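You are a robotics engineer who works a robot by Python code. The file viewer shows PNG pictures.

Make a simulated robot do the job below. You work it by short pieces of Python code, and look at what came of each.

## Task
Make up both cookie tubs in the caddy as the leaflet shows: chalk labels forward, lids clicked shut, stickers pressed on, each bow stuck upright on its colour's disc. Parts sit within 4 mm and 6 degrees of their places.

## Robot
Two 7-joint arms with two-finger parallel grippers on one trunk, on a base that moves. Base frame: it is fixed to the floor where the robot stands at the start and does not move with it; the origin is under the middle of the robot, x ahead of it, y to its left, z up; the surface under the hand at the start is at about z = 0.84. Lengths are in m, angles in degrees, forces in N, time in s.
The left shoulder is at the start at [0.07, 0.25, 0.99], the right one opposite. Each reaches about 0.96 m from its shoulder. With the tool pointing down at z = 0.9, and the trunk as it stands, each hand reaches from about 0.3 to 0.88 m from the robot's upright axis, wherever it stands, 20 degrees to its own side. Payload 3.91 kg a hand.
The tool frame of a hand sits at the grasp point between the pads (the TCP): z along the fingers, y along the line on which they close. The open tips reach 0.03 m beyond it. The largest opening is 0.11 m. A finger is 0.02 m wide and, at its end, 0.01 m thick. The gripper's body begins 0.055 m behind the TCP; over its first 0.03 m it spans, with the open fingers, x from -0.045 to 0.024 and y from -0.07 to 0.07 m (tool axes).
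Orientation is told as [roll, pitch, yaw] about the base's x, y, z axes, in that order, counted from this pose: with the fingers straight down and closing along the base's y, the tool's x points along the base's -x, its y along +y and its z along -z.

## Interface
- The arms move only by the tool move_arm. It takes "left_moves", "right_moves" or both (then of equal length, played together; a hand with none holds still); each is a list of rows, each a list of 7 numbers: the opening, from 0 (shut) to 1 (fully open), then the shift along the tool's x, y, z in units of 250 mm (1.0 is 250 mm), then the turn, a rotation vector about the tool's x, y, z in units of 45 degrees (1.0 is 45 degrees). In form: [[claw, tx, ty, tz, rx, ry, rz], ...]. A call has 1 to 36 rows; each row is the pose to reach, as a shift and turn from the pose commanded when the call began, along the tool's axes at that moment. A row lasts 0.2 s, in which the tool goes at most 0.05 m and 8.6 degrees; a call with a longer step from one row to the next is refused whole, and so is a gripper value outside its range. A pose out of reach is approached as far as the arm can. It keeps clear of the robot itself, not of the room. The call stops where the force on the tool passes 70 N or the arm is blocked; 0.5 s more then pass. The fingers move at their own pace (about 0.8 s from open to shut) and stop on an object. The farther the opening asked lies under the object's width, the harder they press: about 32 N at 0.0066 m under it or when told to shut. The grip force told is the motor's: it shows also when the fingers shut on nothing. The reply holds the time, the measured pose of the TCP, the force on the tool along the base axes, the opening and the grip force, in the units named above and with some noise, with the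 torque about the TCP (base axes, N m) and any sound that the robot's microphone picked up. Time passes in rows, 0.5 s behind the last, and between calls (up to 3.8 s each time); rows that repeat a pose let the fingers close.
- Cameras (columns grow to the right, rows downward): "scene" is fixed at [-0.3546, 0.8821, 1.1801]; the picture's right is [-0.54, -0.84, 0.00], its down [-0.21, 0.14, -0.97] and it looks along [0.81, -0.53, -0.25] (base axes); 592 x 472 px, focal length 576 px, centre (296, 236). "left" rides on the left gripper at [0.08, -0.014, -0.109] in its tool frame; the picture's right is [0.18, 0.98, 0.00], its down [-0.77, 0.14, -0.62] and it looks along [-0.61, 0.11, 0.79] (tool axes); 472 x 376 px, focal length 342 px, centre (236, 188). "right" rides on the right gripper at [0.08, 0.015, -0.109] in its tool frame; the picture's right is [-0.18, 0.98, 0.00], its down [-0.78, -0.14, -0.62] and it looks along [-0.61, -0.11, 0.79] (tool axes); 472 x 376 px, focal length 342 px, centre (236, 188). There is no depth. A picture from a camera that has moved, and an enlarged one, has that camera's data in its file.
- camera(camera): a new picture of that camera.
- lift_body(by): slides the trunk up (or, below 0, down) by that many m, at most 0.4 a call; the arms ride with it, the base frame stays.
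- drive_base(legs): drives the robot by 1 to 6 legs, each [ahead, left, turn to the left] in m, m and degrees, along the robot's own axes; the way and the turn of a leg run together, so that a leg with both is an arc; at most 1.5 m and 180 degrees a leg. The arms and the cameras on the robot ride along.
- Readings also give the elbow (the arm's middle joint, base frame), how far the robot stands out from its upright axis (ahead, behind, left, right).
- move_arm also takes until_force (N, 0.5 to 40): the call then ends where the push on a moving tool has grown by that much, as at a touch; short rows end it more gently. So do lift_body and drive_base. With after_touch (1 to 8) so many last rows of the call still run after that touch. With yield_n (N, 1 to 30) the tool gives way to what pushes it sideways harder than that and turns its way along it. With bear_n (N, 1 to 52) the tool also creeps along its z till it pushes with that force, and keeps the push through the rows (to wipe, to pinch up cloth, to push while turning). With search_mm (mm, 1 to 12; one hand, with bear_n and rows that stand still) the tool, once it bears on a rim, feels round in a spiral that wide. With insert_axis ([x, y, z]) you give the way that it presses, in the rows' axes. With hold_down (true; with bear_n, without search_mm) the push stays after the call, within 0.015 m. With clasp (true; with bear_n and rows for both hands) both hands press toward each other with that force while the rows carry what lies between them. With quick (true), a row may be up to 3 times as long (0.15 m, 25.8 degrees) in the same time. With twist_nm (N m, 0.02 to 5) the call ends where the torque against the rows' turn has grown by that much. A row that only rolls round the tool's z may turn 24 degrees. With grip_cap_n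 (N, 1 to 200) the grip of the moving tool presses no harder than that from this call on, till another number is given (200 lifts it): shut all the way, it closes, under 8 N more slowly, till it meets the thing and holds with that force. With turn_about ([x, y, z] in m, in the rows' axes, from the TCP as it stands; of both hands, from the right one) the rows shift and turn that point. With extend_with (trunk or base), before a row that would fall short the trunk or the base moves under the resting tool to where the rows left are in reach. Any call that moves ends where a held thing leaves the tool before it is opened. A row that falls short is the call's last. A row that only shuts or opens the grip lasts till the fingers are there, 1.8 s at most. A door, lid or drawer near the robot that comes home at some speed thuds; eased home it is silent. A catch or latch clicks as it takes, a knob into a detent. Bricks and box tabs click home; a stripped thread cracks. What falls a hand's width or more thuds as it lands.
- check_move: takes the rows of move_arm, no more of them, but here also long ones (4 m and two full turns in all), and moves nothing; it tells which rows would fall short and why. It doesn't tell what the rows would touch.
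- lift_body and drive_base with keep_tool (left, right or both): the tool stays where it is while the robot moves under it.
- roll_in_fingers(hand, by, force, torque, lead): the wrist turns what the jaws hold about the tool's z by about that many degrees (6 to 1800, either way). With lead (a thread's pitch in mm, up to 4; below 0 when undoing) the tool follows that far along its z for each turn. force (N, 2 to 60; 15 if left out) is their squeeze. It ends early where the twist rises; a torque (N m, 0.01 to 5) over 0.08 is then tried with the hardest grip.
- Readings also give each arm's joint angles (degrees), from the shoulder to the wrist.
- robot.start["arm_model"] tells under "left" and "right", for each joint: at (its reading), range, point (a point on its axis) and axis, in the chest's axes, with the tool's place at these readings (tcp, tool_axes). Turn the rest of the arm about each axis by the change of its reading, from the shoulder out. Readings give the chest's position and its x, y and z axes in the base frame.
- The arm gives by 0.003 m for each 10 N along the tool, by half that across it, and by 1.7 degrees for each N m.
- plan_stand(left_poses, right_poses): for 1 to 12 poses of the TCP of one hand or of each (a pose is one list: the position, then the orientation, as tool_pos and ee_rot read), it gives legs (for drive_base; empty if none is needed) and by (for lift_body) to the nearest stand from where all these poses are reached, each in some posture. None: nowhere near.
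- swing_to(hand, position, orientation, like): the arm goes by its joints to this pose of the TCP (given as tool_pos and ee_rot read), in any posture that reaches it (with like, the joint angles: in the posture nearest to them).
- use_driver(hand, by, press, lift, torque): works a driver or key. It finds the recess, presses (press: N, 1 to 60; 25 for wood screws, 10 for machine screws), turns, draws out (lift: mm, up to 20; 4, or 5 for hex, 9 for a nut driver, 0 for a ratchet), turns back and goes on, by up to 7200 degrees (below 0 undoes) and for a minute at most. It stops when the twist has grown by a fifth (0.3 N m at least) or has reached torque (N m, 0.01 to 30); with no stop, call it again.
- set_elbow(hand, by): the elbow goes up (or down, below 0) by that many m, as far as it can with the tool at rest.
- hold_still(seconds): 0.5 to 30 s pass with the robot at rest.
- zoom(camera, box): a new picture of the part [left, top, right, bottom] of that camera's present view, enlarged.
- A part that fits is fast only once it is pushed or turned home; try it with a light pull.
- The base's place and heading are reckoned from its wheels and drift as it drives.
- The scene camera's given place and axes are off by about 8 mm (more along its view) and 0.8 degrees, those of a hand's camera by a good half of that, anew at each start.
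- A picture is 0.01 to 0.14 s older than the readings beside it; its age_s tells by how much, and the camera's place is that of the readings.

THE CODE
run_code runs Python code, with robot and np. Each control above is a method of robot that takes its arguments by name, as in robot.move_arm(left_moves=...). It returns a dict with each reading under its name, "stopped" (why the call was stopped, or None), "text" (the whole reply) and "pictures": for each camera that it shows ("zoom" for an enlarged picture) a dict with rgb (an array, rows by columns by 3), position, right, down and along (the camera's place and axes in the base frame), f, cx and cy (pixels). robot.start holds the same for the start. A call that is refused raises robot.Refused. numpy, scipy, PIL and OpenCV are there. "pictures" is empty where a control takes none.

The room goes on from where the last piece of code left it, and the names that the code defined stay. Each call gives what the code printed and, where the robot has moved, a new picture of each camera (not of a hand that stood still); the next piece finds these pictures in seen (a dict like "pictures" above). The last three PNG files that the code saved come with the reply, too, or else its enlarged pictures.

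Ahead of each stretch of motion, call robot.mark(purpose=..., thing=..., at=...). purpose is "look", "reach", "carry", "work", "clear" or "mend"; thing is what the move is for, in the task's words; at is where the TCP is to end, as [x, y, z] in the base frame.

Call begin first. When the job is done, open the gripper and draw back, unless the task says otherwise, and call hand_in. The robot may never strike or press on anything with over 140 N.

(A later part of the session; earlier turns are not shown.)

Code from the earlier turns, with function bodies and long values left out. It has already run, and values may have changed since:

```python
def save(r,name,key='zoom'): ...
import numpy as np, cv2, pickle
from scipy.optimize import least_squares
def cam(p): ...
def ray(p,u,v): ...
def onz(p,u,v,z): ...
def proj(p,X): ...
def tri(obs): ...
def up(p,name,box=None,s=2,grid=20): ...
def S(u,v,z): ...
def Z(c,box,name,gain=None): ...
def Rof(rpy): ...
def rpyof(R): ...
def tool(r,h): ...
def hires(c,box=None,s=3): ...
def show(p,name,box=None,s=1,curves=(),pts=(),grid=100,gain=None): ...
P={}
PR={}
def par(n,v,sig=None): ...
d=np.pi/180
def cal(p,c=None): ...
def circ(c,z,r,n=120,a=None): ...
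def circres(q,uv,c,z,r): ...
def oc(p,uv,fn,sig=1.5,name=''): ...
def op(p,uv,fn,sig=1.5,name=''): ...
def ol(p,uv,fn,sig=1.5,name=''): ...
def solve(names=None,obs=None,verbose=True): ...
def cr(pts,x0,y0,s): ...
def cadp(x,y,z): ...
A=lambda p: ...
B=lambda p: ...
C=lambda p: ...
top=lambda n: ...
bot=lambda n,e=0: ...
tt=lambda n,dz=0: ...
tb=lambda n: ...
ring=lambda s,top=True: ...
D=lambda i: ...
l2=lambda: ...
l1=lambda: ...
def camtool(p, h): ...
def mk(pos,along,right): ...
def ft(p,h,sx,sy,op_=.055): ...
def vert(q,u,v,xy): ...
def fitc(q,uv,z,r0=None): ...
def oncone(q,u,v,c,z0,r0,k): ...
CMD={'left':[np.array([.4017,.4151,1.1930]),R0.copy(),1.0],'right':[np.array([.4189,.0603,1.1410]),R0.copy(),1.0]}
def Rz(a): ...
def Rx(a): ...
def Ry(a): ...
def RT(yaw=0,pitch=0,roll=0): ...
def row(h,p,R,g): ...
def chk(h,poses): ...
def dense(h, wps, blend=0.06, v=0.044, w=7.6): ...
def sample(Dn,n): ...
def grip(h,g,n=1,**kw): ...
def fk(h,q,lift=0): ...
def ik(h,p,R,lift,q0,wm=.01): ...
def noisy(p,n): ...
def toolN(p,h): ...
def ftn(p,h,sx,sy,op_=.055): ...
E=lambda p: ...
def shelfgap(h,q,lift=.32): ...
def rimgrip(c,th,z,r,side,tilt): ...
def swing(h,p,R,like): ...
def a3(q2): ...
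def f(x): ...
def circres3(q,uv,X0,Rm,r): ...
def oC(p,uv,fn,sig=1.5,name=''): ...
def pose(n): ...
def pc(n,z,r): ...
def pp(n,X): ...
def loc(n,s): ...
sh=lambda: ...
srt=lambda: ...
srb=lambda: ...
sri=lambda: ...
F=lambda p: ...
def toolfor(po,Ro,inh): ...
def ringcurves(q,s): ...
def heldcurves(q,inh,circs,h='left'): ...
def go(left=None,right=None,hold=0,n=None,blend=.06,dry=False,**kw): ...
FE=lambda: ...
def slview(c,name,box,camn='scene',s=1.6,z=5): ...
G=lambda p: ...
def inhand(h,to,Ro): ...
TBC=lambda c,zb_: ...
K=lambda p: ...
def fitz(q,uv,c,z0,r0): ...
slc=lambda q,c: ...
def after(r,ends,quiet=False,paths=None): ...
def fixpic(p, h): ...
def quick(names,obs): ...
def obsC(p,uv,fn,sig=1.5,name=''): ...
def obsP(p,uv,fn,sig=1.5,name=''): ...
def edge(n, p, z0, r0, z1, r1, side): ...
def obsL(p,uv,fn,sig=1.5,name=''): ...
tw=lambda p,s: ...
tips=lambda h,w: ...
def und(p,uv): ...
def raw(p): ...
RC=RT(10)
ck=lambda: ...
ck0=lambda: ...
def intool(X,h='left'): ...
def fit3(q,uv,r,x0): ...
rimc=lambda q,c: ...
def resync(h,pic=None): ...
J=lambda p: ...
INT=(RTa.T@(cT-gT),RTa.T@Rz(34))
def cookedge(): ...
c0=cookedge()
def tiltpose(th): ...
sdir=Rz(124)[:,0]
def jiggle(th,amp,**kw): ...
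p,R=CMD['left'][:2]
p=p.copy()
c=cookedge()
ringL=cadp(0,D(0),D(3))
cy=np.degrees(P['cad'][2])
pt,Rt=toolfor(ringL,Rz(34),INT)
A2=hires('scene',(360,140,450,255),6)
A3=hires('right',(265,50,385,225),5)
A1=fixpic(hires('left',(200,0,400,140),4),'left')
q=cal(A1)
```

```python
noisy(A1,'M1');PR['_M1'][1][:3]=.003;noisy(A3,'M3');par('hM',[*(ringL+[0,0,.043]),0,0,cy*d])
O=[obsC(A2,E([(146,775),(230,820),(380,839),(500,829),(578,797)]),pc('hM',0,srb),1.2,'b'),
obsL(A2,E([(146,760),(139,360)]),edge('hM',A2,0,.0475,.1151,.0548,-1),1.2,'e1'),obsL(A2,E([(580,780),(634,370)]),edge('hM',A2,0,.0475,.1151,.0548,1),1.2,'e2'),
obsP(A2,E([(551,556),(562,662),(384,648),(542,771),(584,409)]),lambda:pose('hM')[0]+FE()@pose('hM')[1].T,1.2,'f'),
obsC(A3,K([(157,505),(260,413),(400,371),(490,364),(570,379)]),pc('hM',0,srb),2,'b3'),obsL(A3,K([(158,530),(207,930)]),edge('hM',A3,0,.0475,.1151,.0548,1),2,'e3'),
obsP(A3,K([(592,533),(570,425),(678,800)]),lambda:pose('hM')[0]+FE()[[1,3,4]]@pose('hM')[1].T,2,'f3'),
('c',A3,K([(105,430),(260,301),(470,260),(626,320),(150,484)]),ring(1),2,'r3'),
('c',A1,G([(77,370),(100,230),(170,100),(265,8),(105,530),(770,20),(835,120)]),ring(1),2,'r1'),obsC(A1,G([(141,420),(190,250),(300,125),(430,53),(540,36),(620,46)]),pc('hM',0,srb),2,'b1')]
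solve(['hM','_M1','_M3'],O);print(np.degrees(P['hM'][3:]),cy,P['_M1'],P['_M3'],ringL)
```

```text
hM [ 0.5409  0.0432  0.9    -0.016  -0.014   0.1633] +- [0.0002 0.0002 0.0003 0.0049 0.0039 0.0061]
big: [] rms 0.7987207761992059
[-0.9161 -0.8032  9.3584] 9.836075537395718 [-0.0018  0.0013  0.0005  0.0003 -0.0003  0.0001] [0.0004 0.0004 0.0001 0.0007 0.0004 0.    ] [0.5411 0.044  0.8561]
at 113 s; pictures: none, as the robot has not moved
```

```python
p,R,_=CMD['left'];pe=p+[.0002,.0008,-.0439]
go(left=[(pe+[0,0,.014],R,0,.3)])
r=go(left=[(pe+[0,0,-.004],R,0,.15)],until_force=2.5)
print(pe)
r=grip('left',.16)
A2=hires('scene',(355,160,475,255),5);q=cal(A2);show(A2,'b.png',s=1.8,curves=rimc(q,ringL)+slc(q,ringL),pts=proj(q,ringL+FE()@Rz(cy).T),grid=50)
```

```text
left pos [ 0.5721 -0.0016  1.0137] rot [4.0, 0.0, 34.1] err mm [-0.4 -0.1 -0.6] [-0.  -0.   0.1] F [-1.4, 0.4, -0.5] T [-0.04, -0.02, -0.01] open 0.0078 grip 24.4 q [77.7, 15.5, -88.9, 88.9, 79.2, -91.3, 107.5]
clock: 114.4 | left joints allow a turn about the tool's z of: [280.0, -70.0] | stopped: None
left pos [ 0.5721 -0.0027  1.    ] rot [4.0, 0.0, 34.1] err mm [0. 0. 0.] [0. 0. 0.] F [0.5, 0.5, -0.4] T [-0.01, -0.03, 0.01] open 0.0078 grip 24.5 q [76.6, 15.4, -89.3, 88.4, 78.1, -90.5, 107.3]
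clock: 116.0 | left joints allow a turn about the tool's z of: [280.0, -70.0] | stopped in row 5 (left hand): the force on the tool changed by as much as was asked; the commanded pose now lies on the row's line, as far along as the tool got | stopped: stopped in row 5 (left hand): the force on the tool changed by as much as was asked; the commanded pose now lies on the row's line, as far along as the tool got
cmd now left [ 0.5724 -0.0015  1.    ] off line 0.0012
[ 0.5725 -0.0015  1.0003]
left pos [ 0.5722 -0.0032  1.    ] rot [4.1, 0.0, 34.1] err mm [-0.2 -1.7 -0. ] [0.1 0.1 0.1] F [0.1, 1.2, 0.1] T [0.01, 0.04, -0.03] open 0.0179 grip 0.1 q [76.6, 15.3, -89.3, 88.3, 78.2, -90.6, 107.2]
clock: 116.5 | left joints allow a turn about the tool's z of: [280.0, -70.0] | stopped: None
at 117 s; pictures: scene, left, b.png
```

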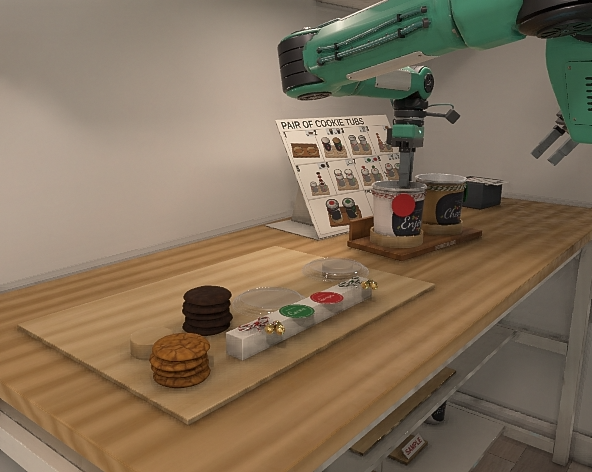

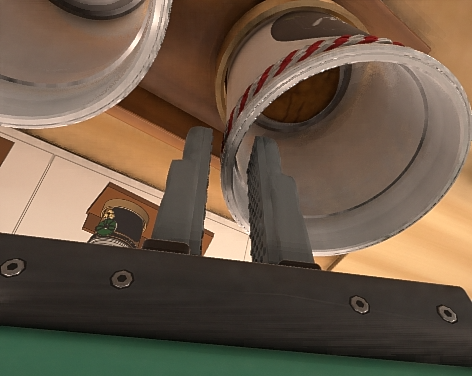

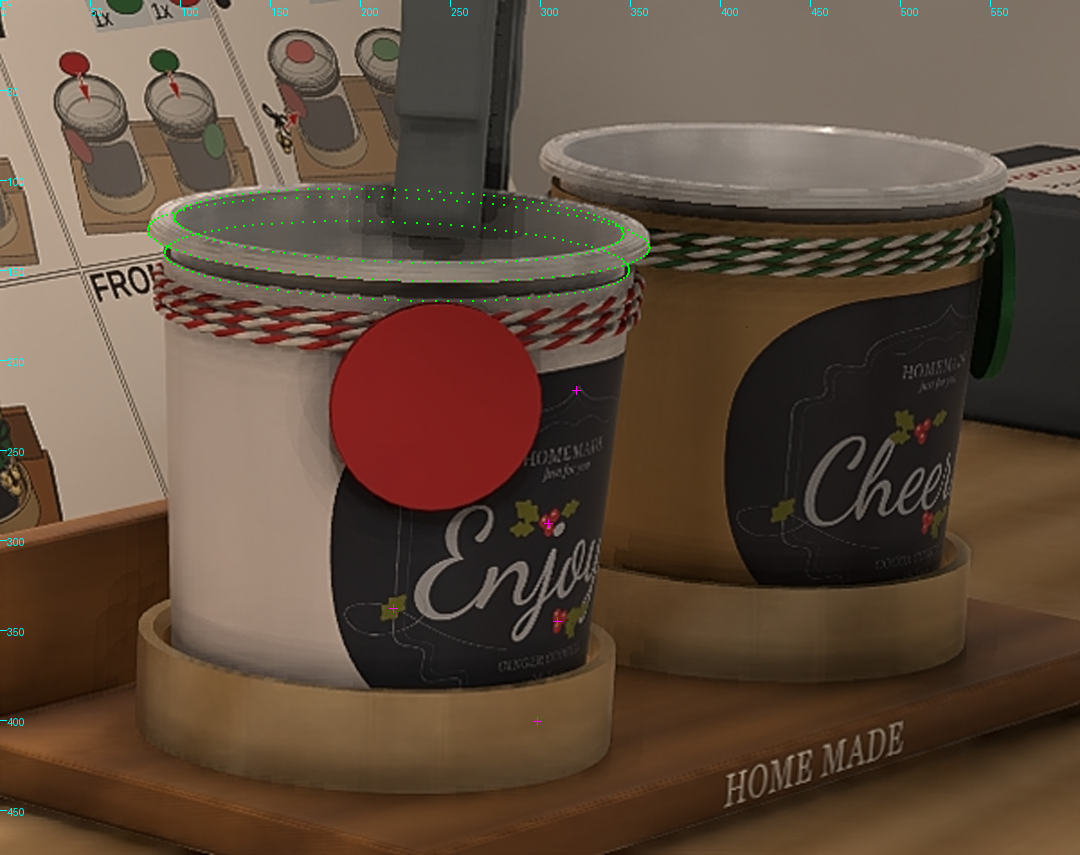

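```python
from scipy.ndimage import map_coordinates, gaussian_filter
def edgefit(q,x0,r,chan,angs,win=10,sign=0,freez=False,iters=3,R=None):
    # horizontal circle; chan: 2D feature image; angs in degrees (base azimuth)
    x=np.array(x0,float);a=np.radians(angs)
    for it in range(iters):
        p0=proj(q,circ(x,x[2],r,a=a));p1=proj(q,circ(x,x[2],r+.001,a=a));n=p1-p0;n/=np.linalg.norm(n,axis=1,keepdims=True)
        w=win if it==0 else max(win//2,4);t=np.arange(-w,w+.01,.5);pts=p0[:,None]+t[None,:,None]*n[:,None]
        H,W=chan.shape;ok=(pts[...,0].min(1)>2)&(pts[...,0].max(1)<W-2)&(pts[...,1].min(1)>2)&(pts[...,1].max(1)<H-2)
        g=np.gradient(map_coordinates(chan,[pts[...,1]-.5,pts[...,0]-.5],order=1,mode='nearest'),axis=1);g=g*sign if sign else np.abs(g)
        uv=pts[np.arange(len(a)),g.argmax(1)][ok]
        if freez: s=least_squares(lambda y:circres(q,uv,y[:2],y[2],r),x,loss='cauchy',f_scale=1.5,x_scale=.001);x=s.x
        else: s=least_squares(lambda y:circres(q,uv,y,x[2],r),x[:2],loss='cauchy',f_scale=1.5,x_scale=.001);x[:2]=s.x
    return x,uv,float(np.median(np.abs(s.fun)))
def feats(p):
    im=gaussian_filter(p['rgb'].astype(float),(1,1,0))+8;return im[...,2]/im[...,0],np.log(im.mean(2))
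def fetch(g,name,via):
    p0,Rc,g0=CMD['left'];robot.mark(purpose='reach',thing=name,at=list(g))
    w=[(np.r_[p0[:2],1.03],Rc,g0,.6),via+(RC,.74),(g+[.01,-.03,.075],RC,.76),(g+[0,0,.03],RC,.76,.7),(g,RC,.74,.4)]
    r=go(left=w,blend=.03);assert np.linalg.norm(r['left_force'])<4 and not r['stopped']
    r=grip('left',0,grip_cap_n=8);assert .063<r['left_opening']<.071
def bring(g,t,name,via):
    robot.mark(purpose='carry',thing=name,at=[t[0],t[1],.984])
    r=go(left=[(g+[0,0,.04],RC,0,.5),via+(RC,0,.9),((t[0]-.01,t[1]+.03,1.035),RC,0,.9),((t[0],t[1],1.02),RC,0,.5),((t[0],t[1],.984),RC,0,.35)],blend=.03)
    assert np.linalg.norm(r['left_force'])<4 and not r['stopped']
    return meas(t)
def meas(t):
    A=fixpic(hires('left',(60,0,410,250),2),'left');q=cal(A);br,lum=feats(A);yaw=rpyof(CMD['left'][1])[2]
    c,u1,e1=edgefit(q,CMD['left'][0]-[0,0,.028],.0338,br,yaw+np.r_[-60:61:4,110:150:4,210:250:4],win=22,sign=1)
    c2,u1,e1=edgefit(q,c,.0338,br,yaw+np.r_[-70:71:3,105:160:3,200:255:3],win=5,sign=1,freez=True)
    tt_,u2,e2=edgefit(q,[t[0],t[1],t[2]-.002],.0582,br,yaw+np.r_[95:130:2,150:212:2,232:265:2],win=14,sign=-1)
    show(A,'a.png',s=1.7,curves=[proj(q,circ(c2,c2[2],.0338)),proj(q,circ(tt_,tt_[2],.0582)),proj(q,circ(tt_,t[2],.0522))],pts=np.r_[u1[::3],u2[::3]],grid=50)
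    print('cookie',c,c2,'in tool',intool(c2),e1,'tub',tt_,e2,'cookie-tub mm',(c2-tt_)[:2]*1000);return c2,tt_
tL=np.array([.5422,.0432,.980])
g=np.array([.236,.662,.9115]);fetch(g,'ginger cookie',((.42,.25,1.05),))
c2,tt_=bring(g,tL,'ginger cookie',((.38,.36,1.03),))
```

```text
left pos [0.2356 0.6623 0.9124] rot [0.1, 0.1, 9.8] err mm [-0.4  0.3  0.9] [ 0.1  0.1 -0.2] F [-0.3, -0.5, 0.3] T [0.0, 0.03, 0.03] open 0.0822 grip 0.0 q [66.4, 110.0, -108.7, 107.6, 84.9, -48.7, 7.9]
clock: 122.1 | left joints allow a turn about the tool's z of: [180.0, -160.0] | stopped: None
left pos [0.2354 0.6616 0.9128] rot [-0.1, 0.3, 9.9] err mm [-0.5 -0.4  1. ] [-0.2  0.3 -0.1] F [-0.2, 0.1, 0.6] T [0.0, -0.01, 0.02] open 0.0669 grip 7.3 q [66.3, 109.9, -108.5, 107.5, 85.2, -49.0, 7.9]
clock: 123.5 | left joints allow a turn about the tool's z of: [180.0, -160.0] | stopped: None
left pos [0.5398 0.0442 0.985 ] rot [-0.2, 0.1, 10.0] err mm [-2.4  1.   1. ] [-0.2  0.1  0. ] F [0.5, 0.0, -0.2] T [0.02, 0.03, 0.0] open 0.0669 grip 6.7 q [75.5, 24.7, -91.3, 100.1, 75.6, -84.9, 86.1]
clock: 129.4 | left joints allow a turn about the tool's z of: [260.0, -90.0] | stopped: None
cookie [0.5417 0.0431 0.9562] [0.5426 0.0436 0.9543] in tool [-0.0007  0.0001  0.0299] 1.534516509541134 tub [0.542  0.0443 0.978 ] 1.988397925727031 cookie-tub mm [ 0.5473 -0.7484]
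at 129 s; pictures: scene, left, a.png
```

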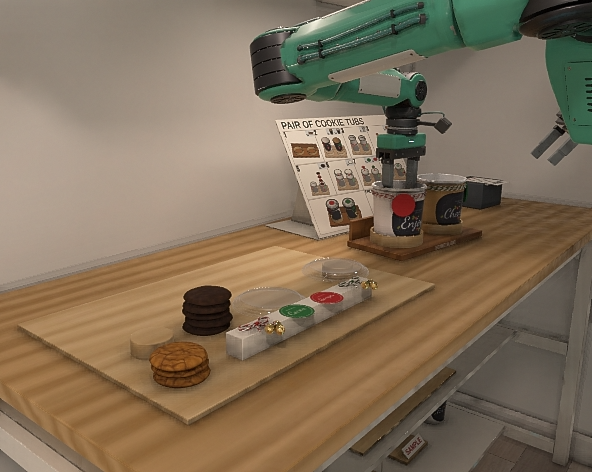

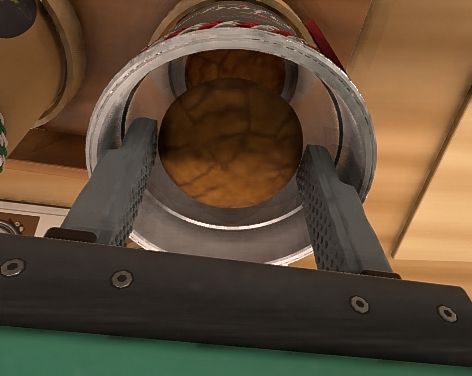

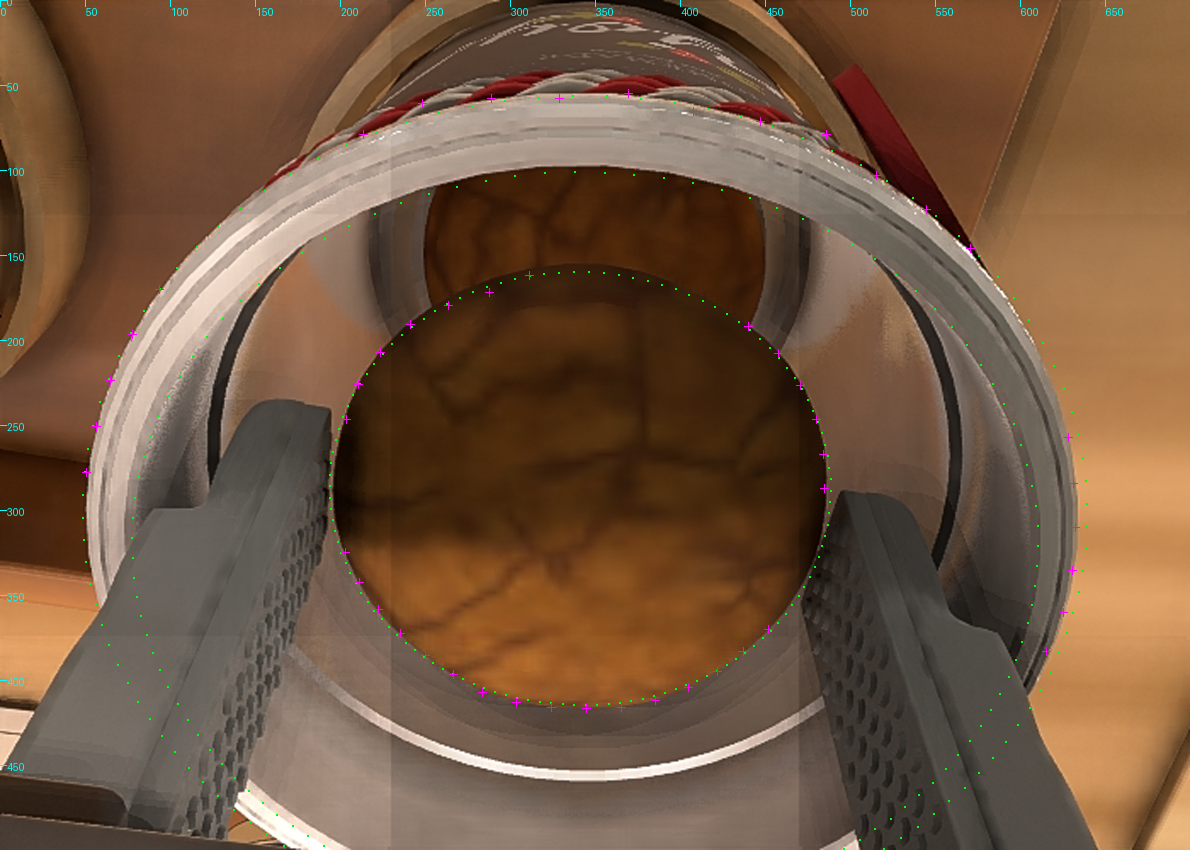

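```python
def release(t,k,name):
    robot.mark(purpose='clear',thing=name,at=[t[0],t[1],1.03])
    r=grip('left',.0725/.11)
    A=fixpic(hires('left',(150,20,320,170),4),'left');q=cal(A);br,lum=feats(A);z=t[2]-.1235+.007+.011*k
    c,u,e=edgefit(q,[t[0],t[1],z],.0338,br,10+np.r_[-100:101:4],win=25,sign=1)
    show(A,'b.png',s=1.5,curves=[proj(q,circ(t,z,.0338))],pts=u[::3],grid=50);print('landed off mm',(c[:2]-t[:2])*1000,e)
tL[:2]=[.5418,.044];release(tL,1,'ginger cookie')
```

```text
left pos [0.5403 0.0443 0.985 ] rot [-0.1, 0.2, 10.0] err mm [-1.6  1.   0.8] [-0.1  0.2  0. ] F [-0.1, -0.1, 0.0] T [0.01, -0.03, 0.0] open 0.0727 grip 0.0 q [75.4, 24.7, -91.3, 99.9, 75.6, -84.8, 85.9]
clock: 130.0 | left joints allow a turn about the tool's z of: [260.0, -90.0] | stopped: None
landed off mm [0.1462 0.0669] 1.5954153052705378
at 130 s; pictures: scene, left, b.png
```

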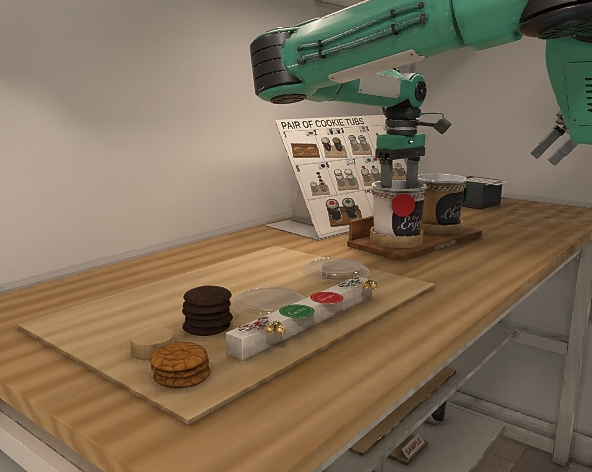

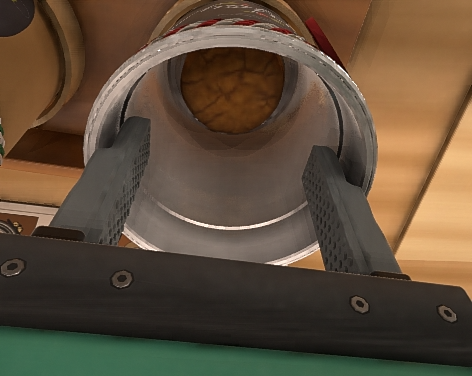

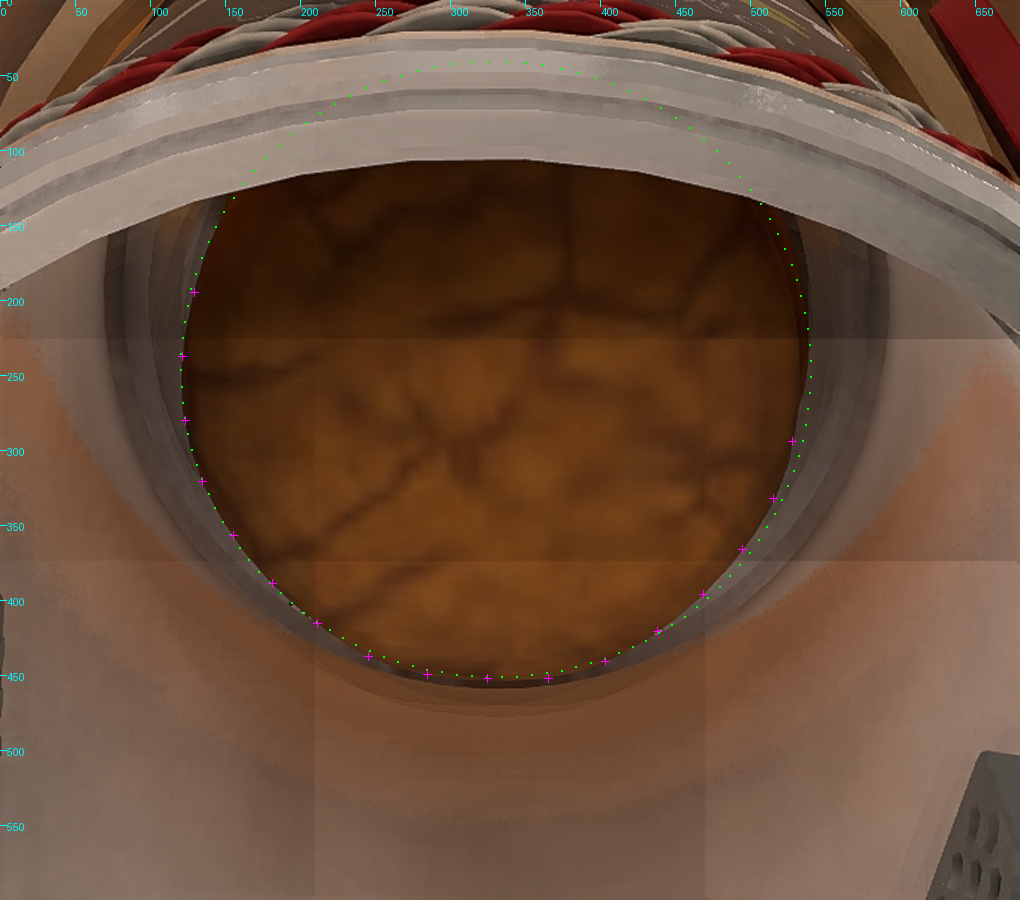

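```python
g=np.array([.2355,.664,.9000]);fetch(g,'ginger cookie',((.42,.25,1.045),))
c2,tt_=bring(g,tL,'ginger cookie',((.38,.36,1.025),))
```

```text
left pos [0.235  0.663  0.9021] rot [-0.2, 0.1, 10.3] err mm [-0.5 -1.   2.1] [-0.2  0.1  0.3] F [-0.5, 0.8, -0.2] T [0.0, 0.0, 0.01] open 0.0828 grip 0.0 q [68.8, 108.7, -112.3, 106.0, 84.6, -47.4, 8.1]
clock: 135.8 | left joints allow a turn about the tool's z of: [180.0, -160.0] | stopped: None
left pos [0.2347 0.6626 0.9024] rot [-0.1, 0.2, 10.3] err mm [-0.7 -1.3  2.1] [-0.1  0.2  0.3] F [0.4, -0.2, 0.2] T [0.02, -0.01, 0.0] open 0.0676 grip 7.2 q [68.6, 108.8, -112.2, 106.1, 84.3, -47.5, 8.3]
clock: 137.2 | left joints allow a turn about the tool's z of: [180.0, -160.0] | stopped: None
left pos [0.542  0.0455 0.9844] rot [0.0, 0.0, 10.2] err mm [0.2 1.5 0.4] [0.  0.  0.2] F [-0.6, -0.4, -0.2] T [0.01, -0.03, 0.0] open 0.0676 grip 6.1 q [75.8, 24.6, -92.2, 99.7, 75.9, -84.2, 86.3]
clock: 142.9 | left joints allow a turn about the tool's z of: [260.0, -90.0] | stopped: None
cookie [0.5421 0.0443 0.9561] [0.5425 0.0445 0.9554] in tool [-0.0007  0.0002  0.0286] 0.5350522204122746 tub [0.5413 0.0444 0.978 ] 1.963560088037163 cookie-tub mm [1.1475 0.1077]
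at 143 s; pictures: scene, left, a.png
```

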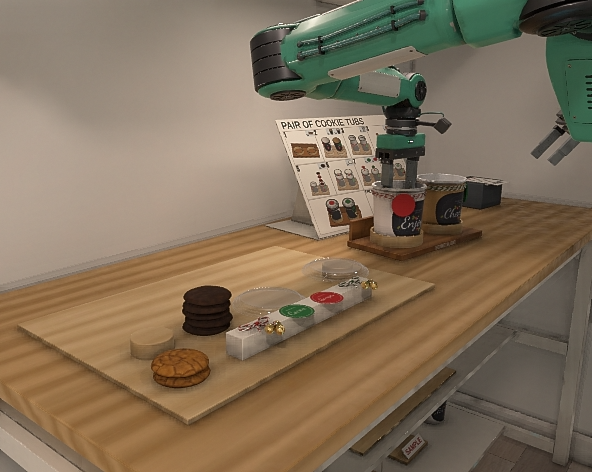

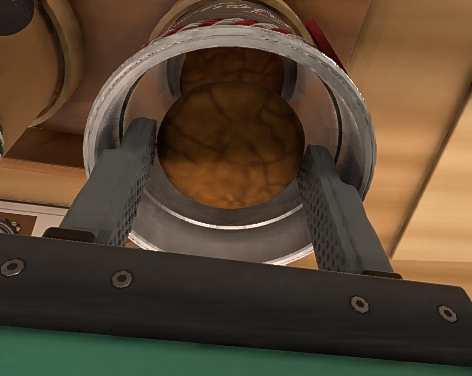

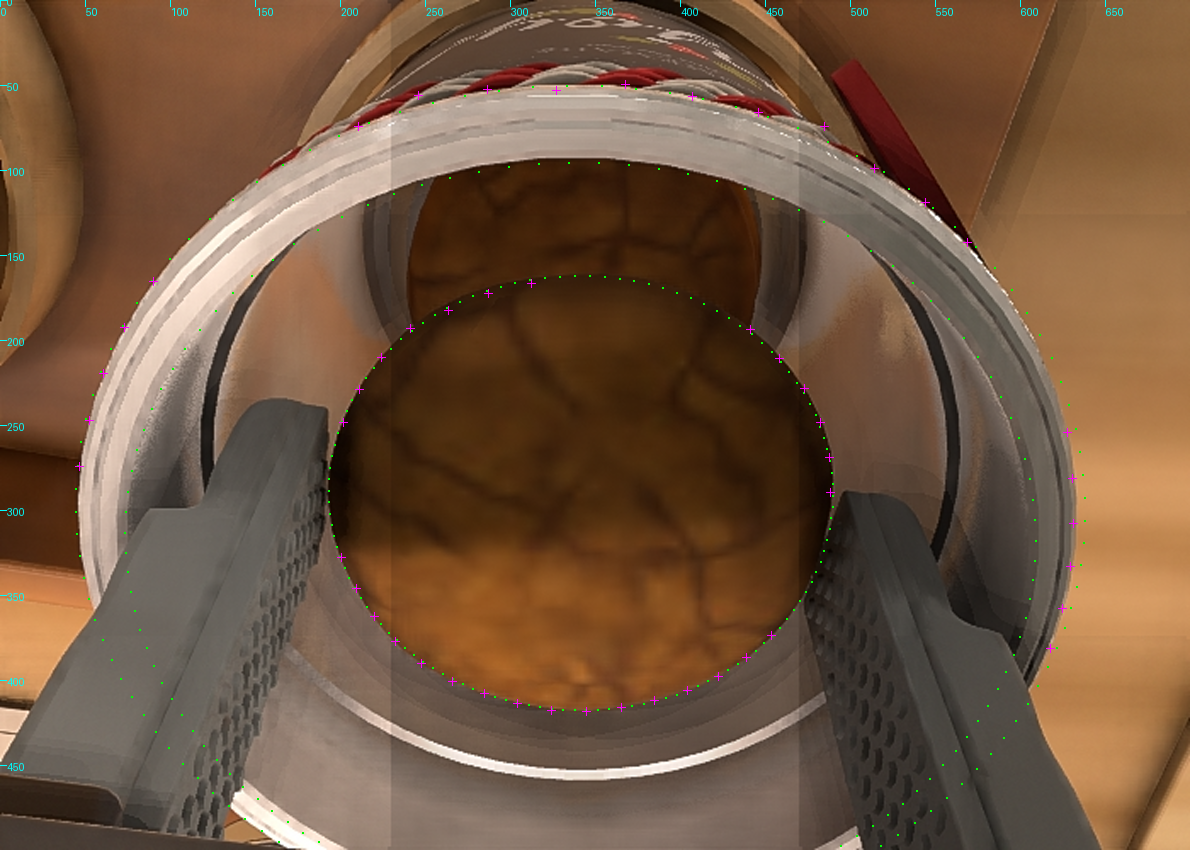

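```python
release(tL,2,'ginger cookie')
g=np.array([.2352,.6632,.8892]);fetch(g,'ginger cookie',((.42,.25,1.04),))
c2,tt_=bring(g,tL,'ginger cookie',((.38,.36,1.02),))
```

```text
left pos [0.5402 0.0456 0.9847] rot [0.0, 0.1, 10.2] err mm [-1.6  1.4  0.6] [-0.   0.1  0.2] F [-0.4, -0.5, 1.1] T [-0.01, 0.03, 0.01] open 0.0725 grip 0.0 q [75.8, 24.6, -92.2, 99.8, 75.9, -84.3, 86.3]
clock: 143.5 | left joints allow a turn about the tool's z of: [260.0, -90.0] | stopped: None
landed off mm [-0.518  -0.4289] 0.9995705448768285
left pos [0.2327 0.6604 0.8886] rot [-0.3, 0.3, 9.9] err mm [-2.5 -2.8 -0.6] [-0.3  0.2 -0.1] F [-0.3, 0.6, 0.4] T [-0.02, -0.01, -0.01] open 0.082 grip 0.1 q [67.3, 107.6, -112.6, 105.6, 84.4, -45.8, 8.6]
clock: 149.0 | left joints allow a turn about the tool's z of: [180.0, -160.0] | stopped: None
left pos [0.2324 0.6607 0.8887] rot [-0.1, 0.3, 10.0] err mm [-2.5 -2.2 -0.4] [-0.2  0.3  0. ] F [0.0, 0.3, 2.1] T [0.0, 0.01, 0.01] open 0.0669 grip 7.7 q [67.2, 107.7, -112.5, 105.7, 84.2, -45.7, 8.8]
clock: 150.4 | left joints allow a turn about the tool's z of: [180.0, -160.0] | stopped: None
left pos [0.5436 0.0456 0.9839] rot [-0.1, 0.3, 10.0] err mm [ 1.8  1.6 -0.1] [-0.2  0.3  0. ] F [-0.9, -0.2, 0.0] T [0.01, 0.0, 0.02] open 0.0669 grip 6.7 q [76.7, 24.5, -93.0, 99.3, 76.7, -83.5, 85.7]
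clock: 156.4 | left joints allow a turn about the tool's z of: [260.0, -90.0] | stopped: None
cookie [0.5464 0.045  0.956 ] [0.546  0.0446 0.9568] in tool [-0.004  -0.0003  0.0272] 0.9745755824405563 tub [0.5396 0.0446 0.978 ] 1.3445432280148681 cookie-tub mm [6.3378 0.0106]
at 156 s; pictures: scene, b.png, a.png
```

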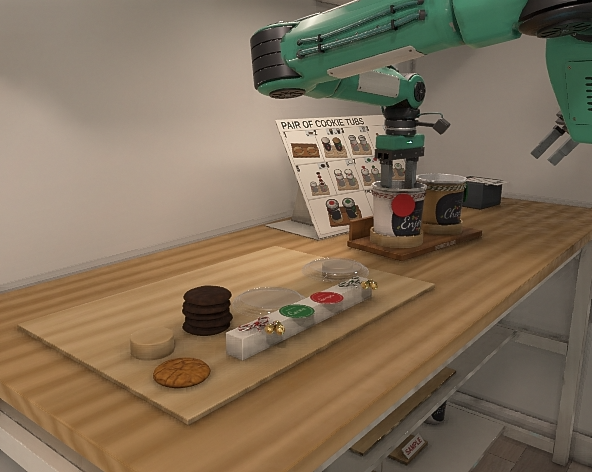

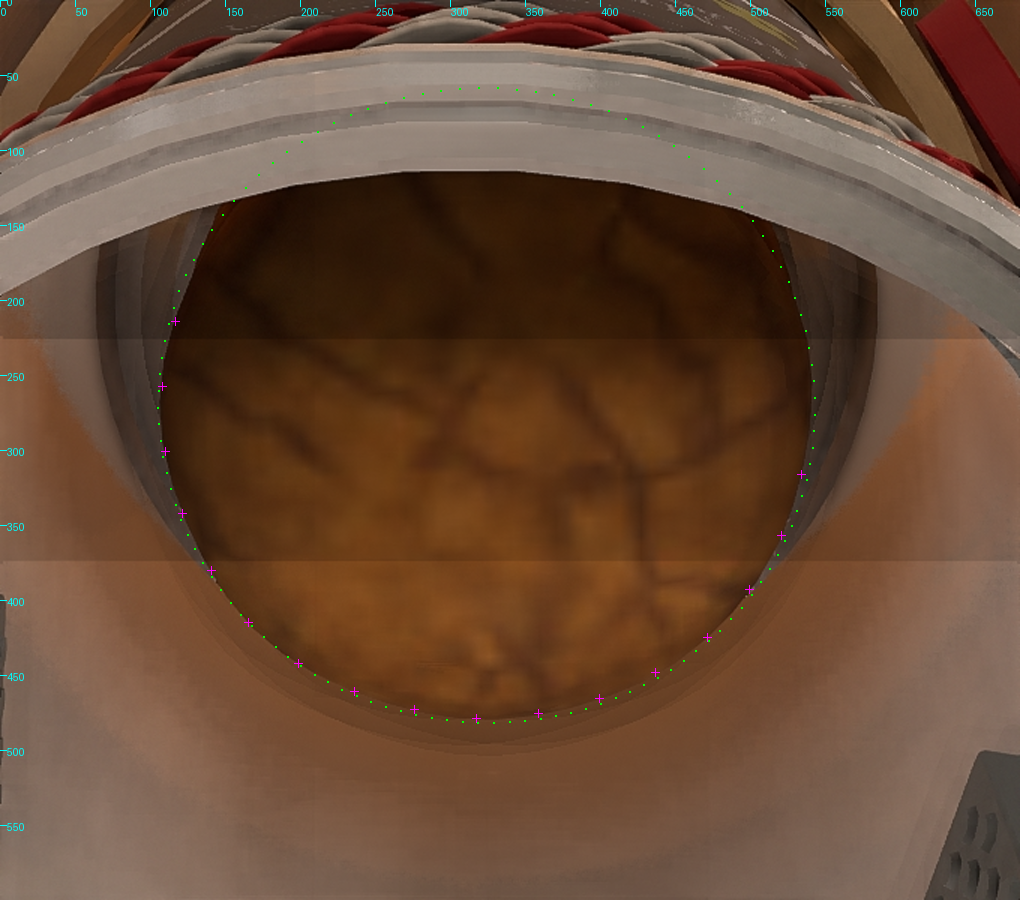

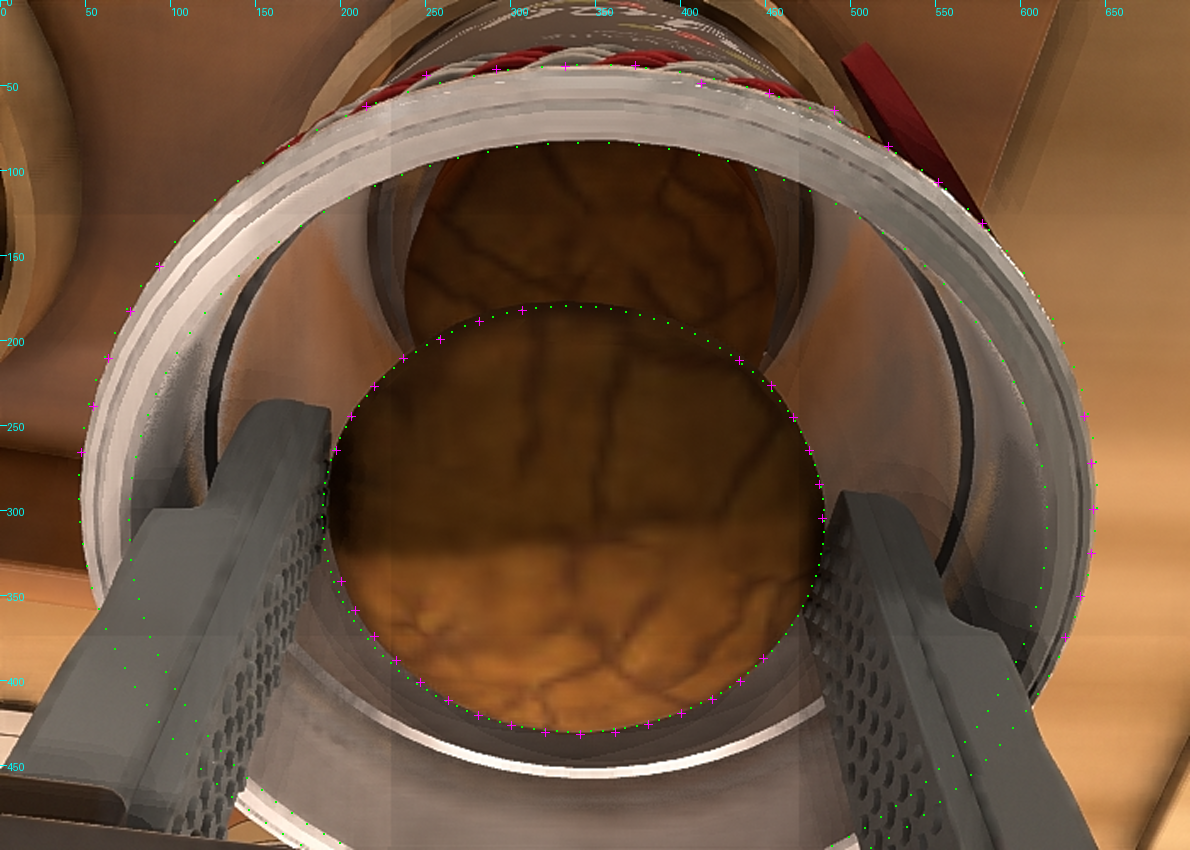

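```python
def centre(t,c2,tt_,tol=.0016):
    e=(c2-tt_)[:2]
    if np.linalg.norm(e)>tol:
        r=go(left=[(CMD['left'][0]-np.r_[e,0],None,0,.3)],n=2);assert np.linalg.norm(r['left_force'])<3
        t=t.copy();t[:2]=tt_[:2];c2,tt_=meas(t)
    return c2,tt_
c2,tt_=centre(tL,c2,tt_)
if np.linalg.norm((c2-tt_)[:2])<.0018: release(np.r_[tt_[:2],.98],3,'ginger cookie')
```

```text
left pos [0.5364 0.0449 0.9847] rot [-0.1, 0.3, 10.0] err mm [0.7 0.7 0.7] [-0.2  0.3  0. ] F [0.2, 0.1, -0.1] T [0.01, 0.0, 0.02] open 0.0669 grip 7.4 q [76.5, 24.8, -93.1, 100.5, 76.5, -83.6, 86.6]
clock: 157.2 | left joints allow a turn about the tool's z of: [260.0, -90.0] | stopped: None
cookie [0.5401 0.045  0.9561] [0.5397 0.0448 0.9567] in tool [-0.004  -0.0002  0.0274] 0.9561225902159042 tub [0.5396 0.0447 0.978 ] 1.2491733959776972 cookie-tub mm [0.1561 0.0873]
left pos [0.5372 0.0443 0.9838] rot [0.0, 0.3, 10.0] err mm [ 1.4  0.  -0.3] [-0.1  0.3  0. ] F [-1.0, -0.5, 0.3] T [0.0, -0.02, -0.02] open 0.0731 grip 0.1 q [76.5, 24.7, -93.1, 100.4, 76.5, -83.6, 86.6]
clock: 157.5 | left joints allow a turn about the tool's z of: [260.0, -90.0] | stopped: None
landed off mm [-0.2202  0.5697] 1.0659879077870782
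at 158 s; pictures: scene, left, a.png, b.png
```

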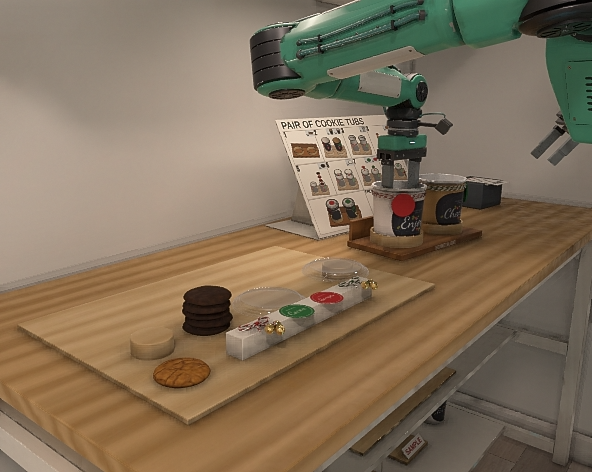

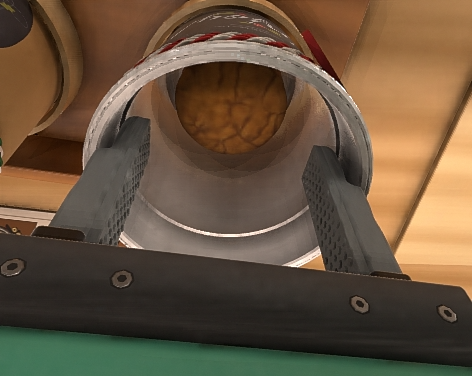

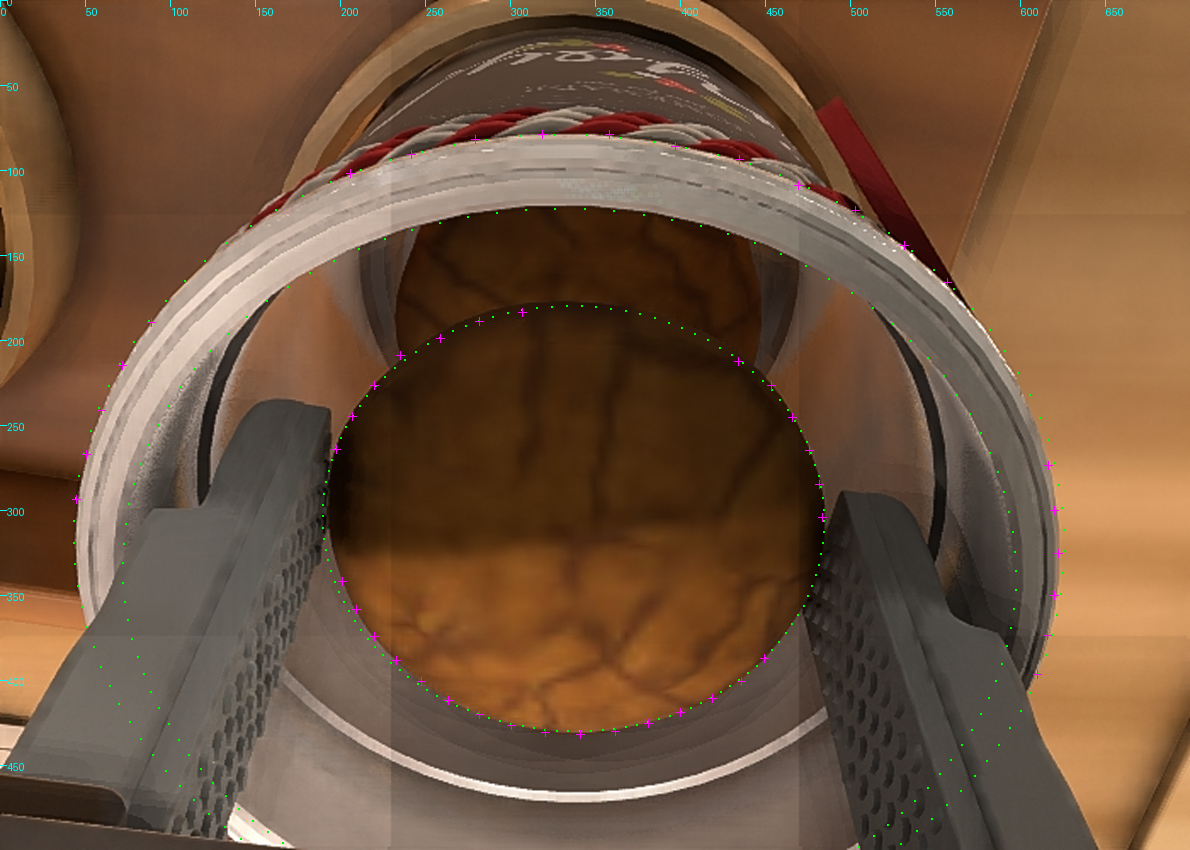

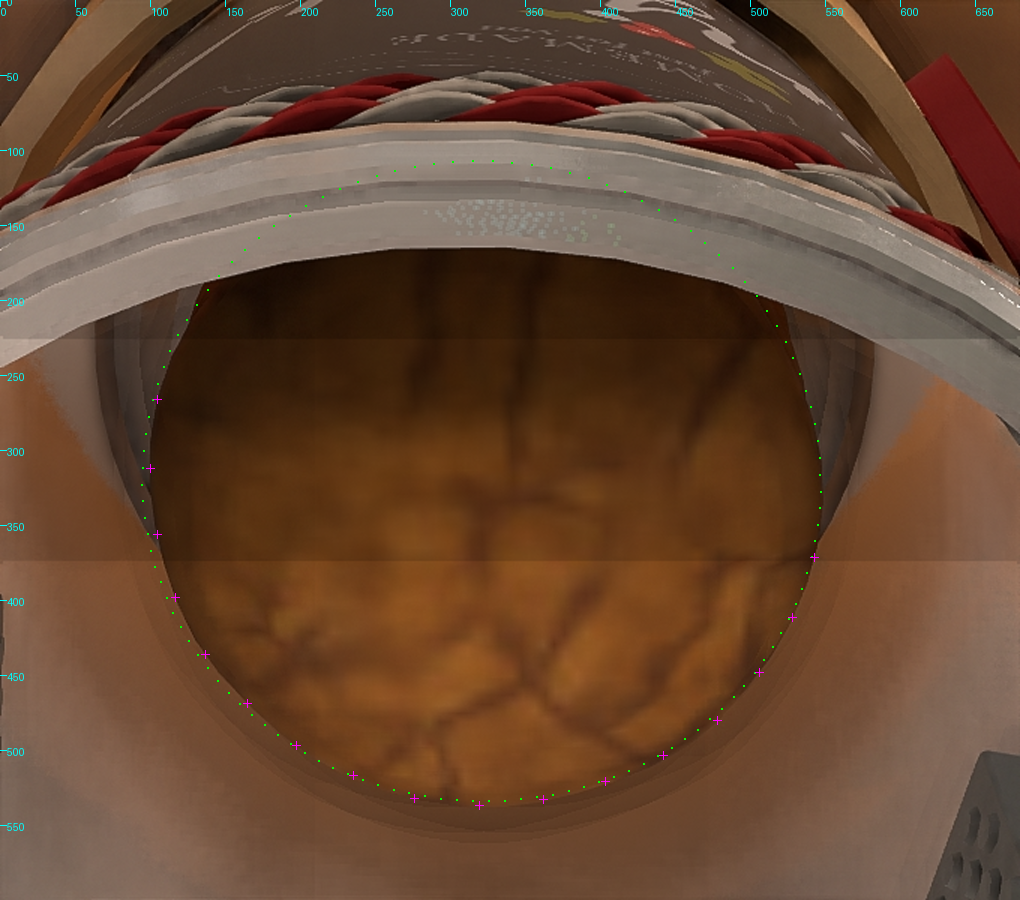

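```python
g=np.array([.2345,.663,.8805]);fetch(g,'ginger cookie',((.42,.25,1.04),))
c2,tt_=bring(g,tL,'ginger cookie',((.38,.36,1.015),))
c2,tt_=centre(tL,c2,tt_)
if np.linalg.norm((c2-tt_)[:2])<.0018: release(np.r_[tt_[:2],.98],4,'ginger cookie')
```

```text
left pos [0.2334 0.6622 0.8799] rot [-0.3, -0.1, 10.0] err mm [-1.1 -0.8 -0.6] [-0.3 -0.2 -0. ] F [-0.9, 0.2, 0.5] T [0.02, -0.04, -0.01] open 0.086 grip 0.0 q [69.5, 106.9, -115.7, 104.5, 83.9, -44.7, 8.7]
clock: 163.6 | left joints allow a turn about the tool's z of: [180.0, -160.0] | stopped: None
left pos [0.2342 0.6635 0.8808] rot [0.0, 0.2, 10.0] err mm [-0.2  0.6  0.4] [-0.   0.2  0. ] F [-0.2, 0.8, 0.3] T [-0.03, 0.06, 0.02] open 0.0652 grip 7.1 q [69.4, 106.8, -115.4, 104.6, 83.6, -44.9, 9.1]
clock: 165.1 | left joints allow a turn about the tool's z of: [180.0, -160.0] | stopped: None
left pos [0.5433 0.0443 0.984 ] rot [0.0, 0.2, 9.9] err mm [1.5 0.3 0. ] [-0.   0.2 -0.1] F [0.3, 0.6, -0.6] T [0.02, 0.01, 0.0] open 0.0651 grip 6.8 q [76.9, 24.4, -93.4, 99.4, 76.7, -83.3, 86.2]
clock: 171.3 | left joints allow a turn about the tool's z of: [260.0, -90.0] | stopped: None
cookie [0.5407 0.0441 0.956 ] [0.5422 0.0442 0.954 ] in tool [-0.0002  0.0001  0.03  ] 0.9835542120559194 tub [0.54   0.0452 0.978 ] 1.5382658200968495 cookie-tub mm [ 2.1614 -1.0608]
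left pos [0.5412 0.0455 0.9832] rot [0.0, 0.2, 9.9] err mm [ 1.4  0.4 -0.8] [-0.   0.2 -0.1] F [-0.2, -0.8, 0.4] T [-0.01, 0.0, -0.01] open 0.0651 grip 6.9 q [76.9, 24.7, -93.4, 99.8, 76.7, -83.4, 86.3]
clock: 171.8 | left joints allow a turn about the tool's z of: [260.0, -90.0] | stopped: None
cookie [0.5387 0.0452 0.9559] [0.5402 0.0453 0.9538] in tool [-0.0002  0.0001  0.0301] 0.9603627448446643 tub [0.5394 0.0451 0.978 ] 1.5177687799551005 cookie-tub mm [0.8277 0.1802]
left pos [0.5414 0.0451 0.9834] rot [0.1, 0.2, 9.9] err mm [ 1.4 -0.  -0.5] [ 0.1  0.2 -0.1] F [0.7, 0.2, 0.5] T [0.0, 0.04, 0.03] open 0.0719 grip 0.1 q [76.9, 24.6, -93.4, 99.7, 76.7, -83.4, 86.3]
clock: 172.4 | left joints allow a turn about the tool's z of: [260.0, -90.0] | stopped: None
landed off mm [-0.62   -0.2229] 1.9591132099079875
at 172 s; pictures: scene, left, a.png, b.png
```

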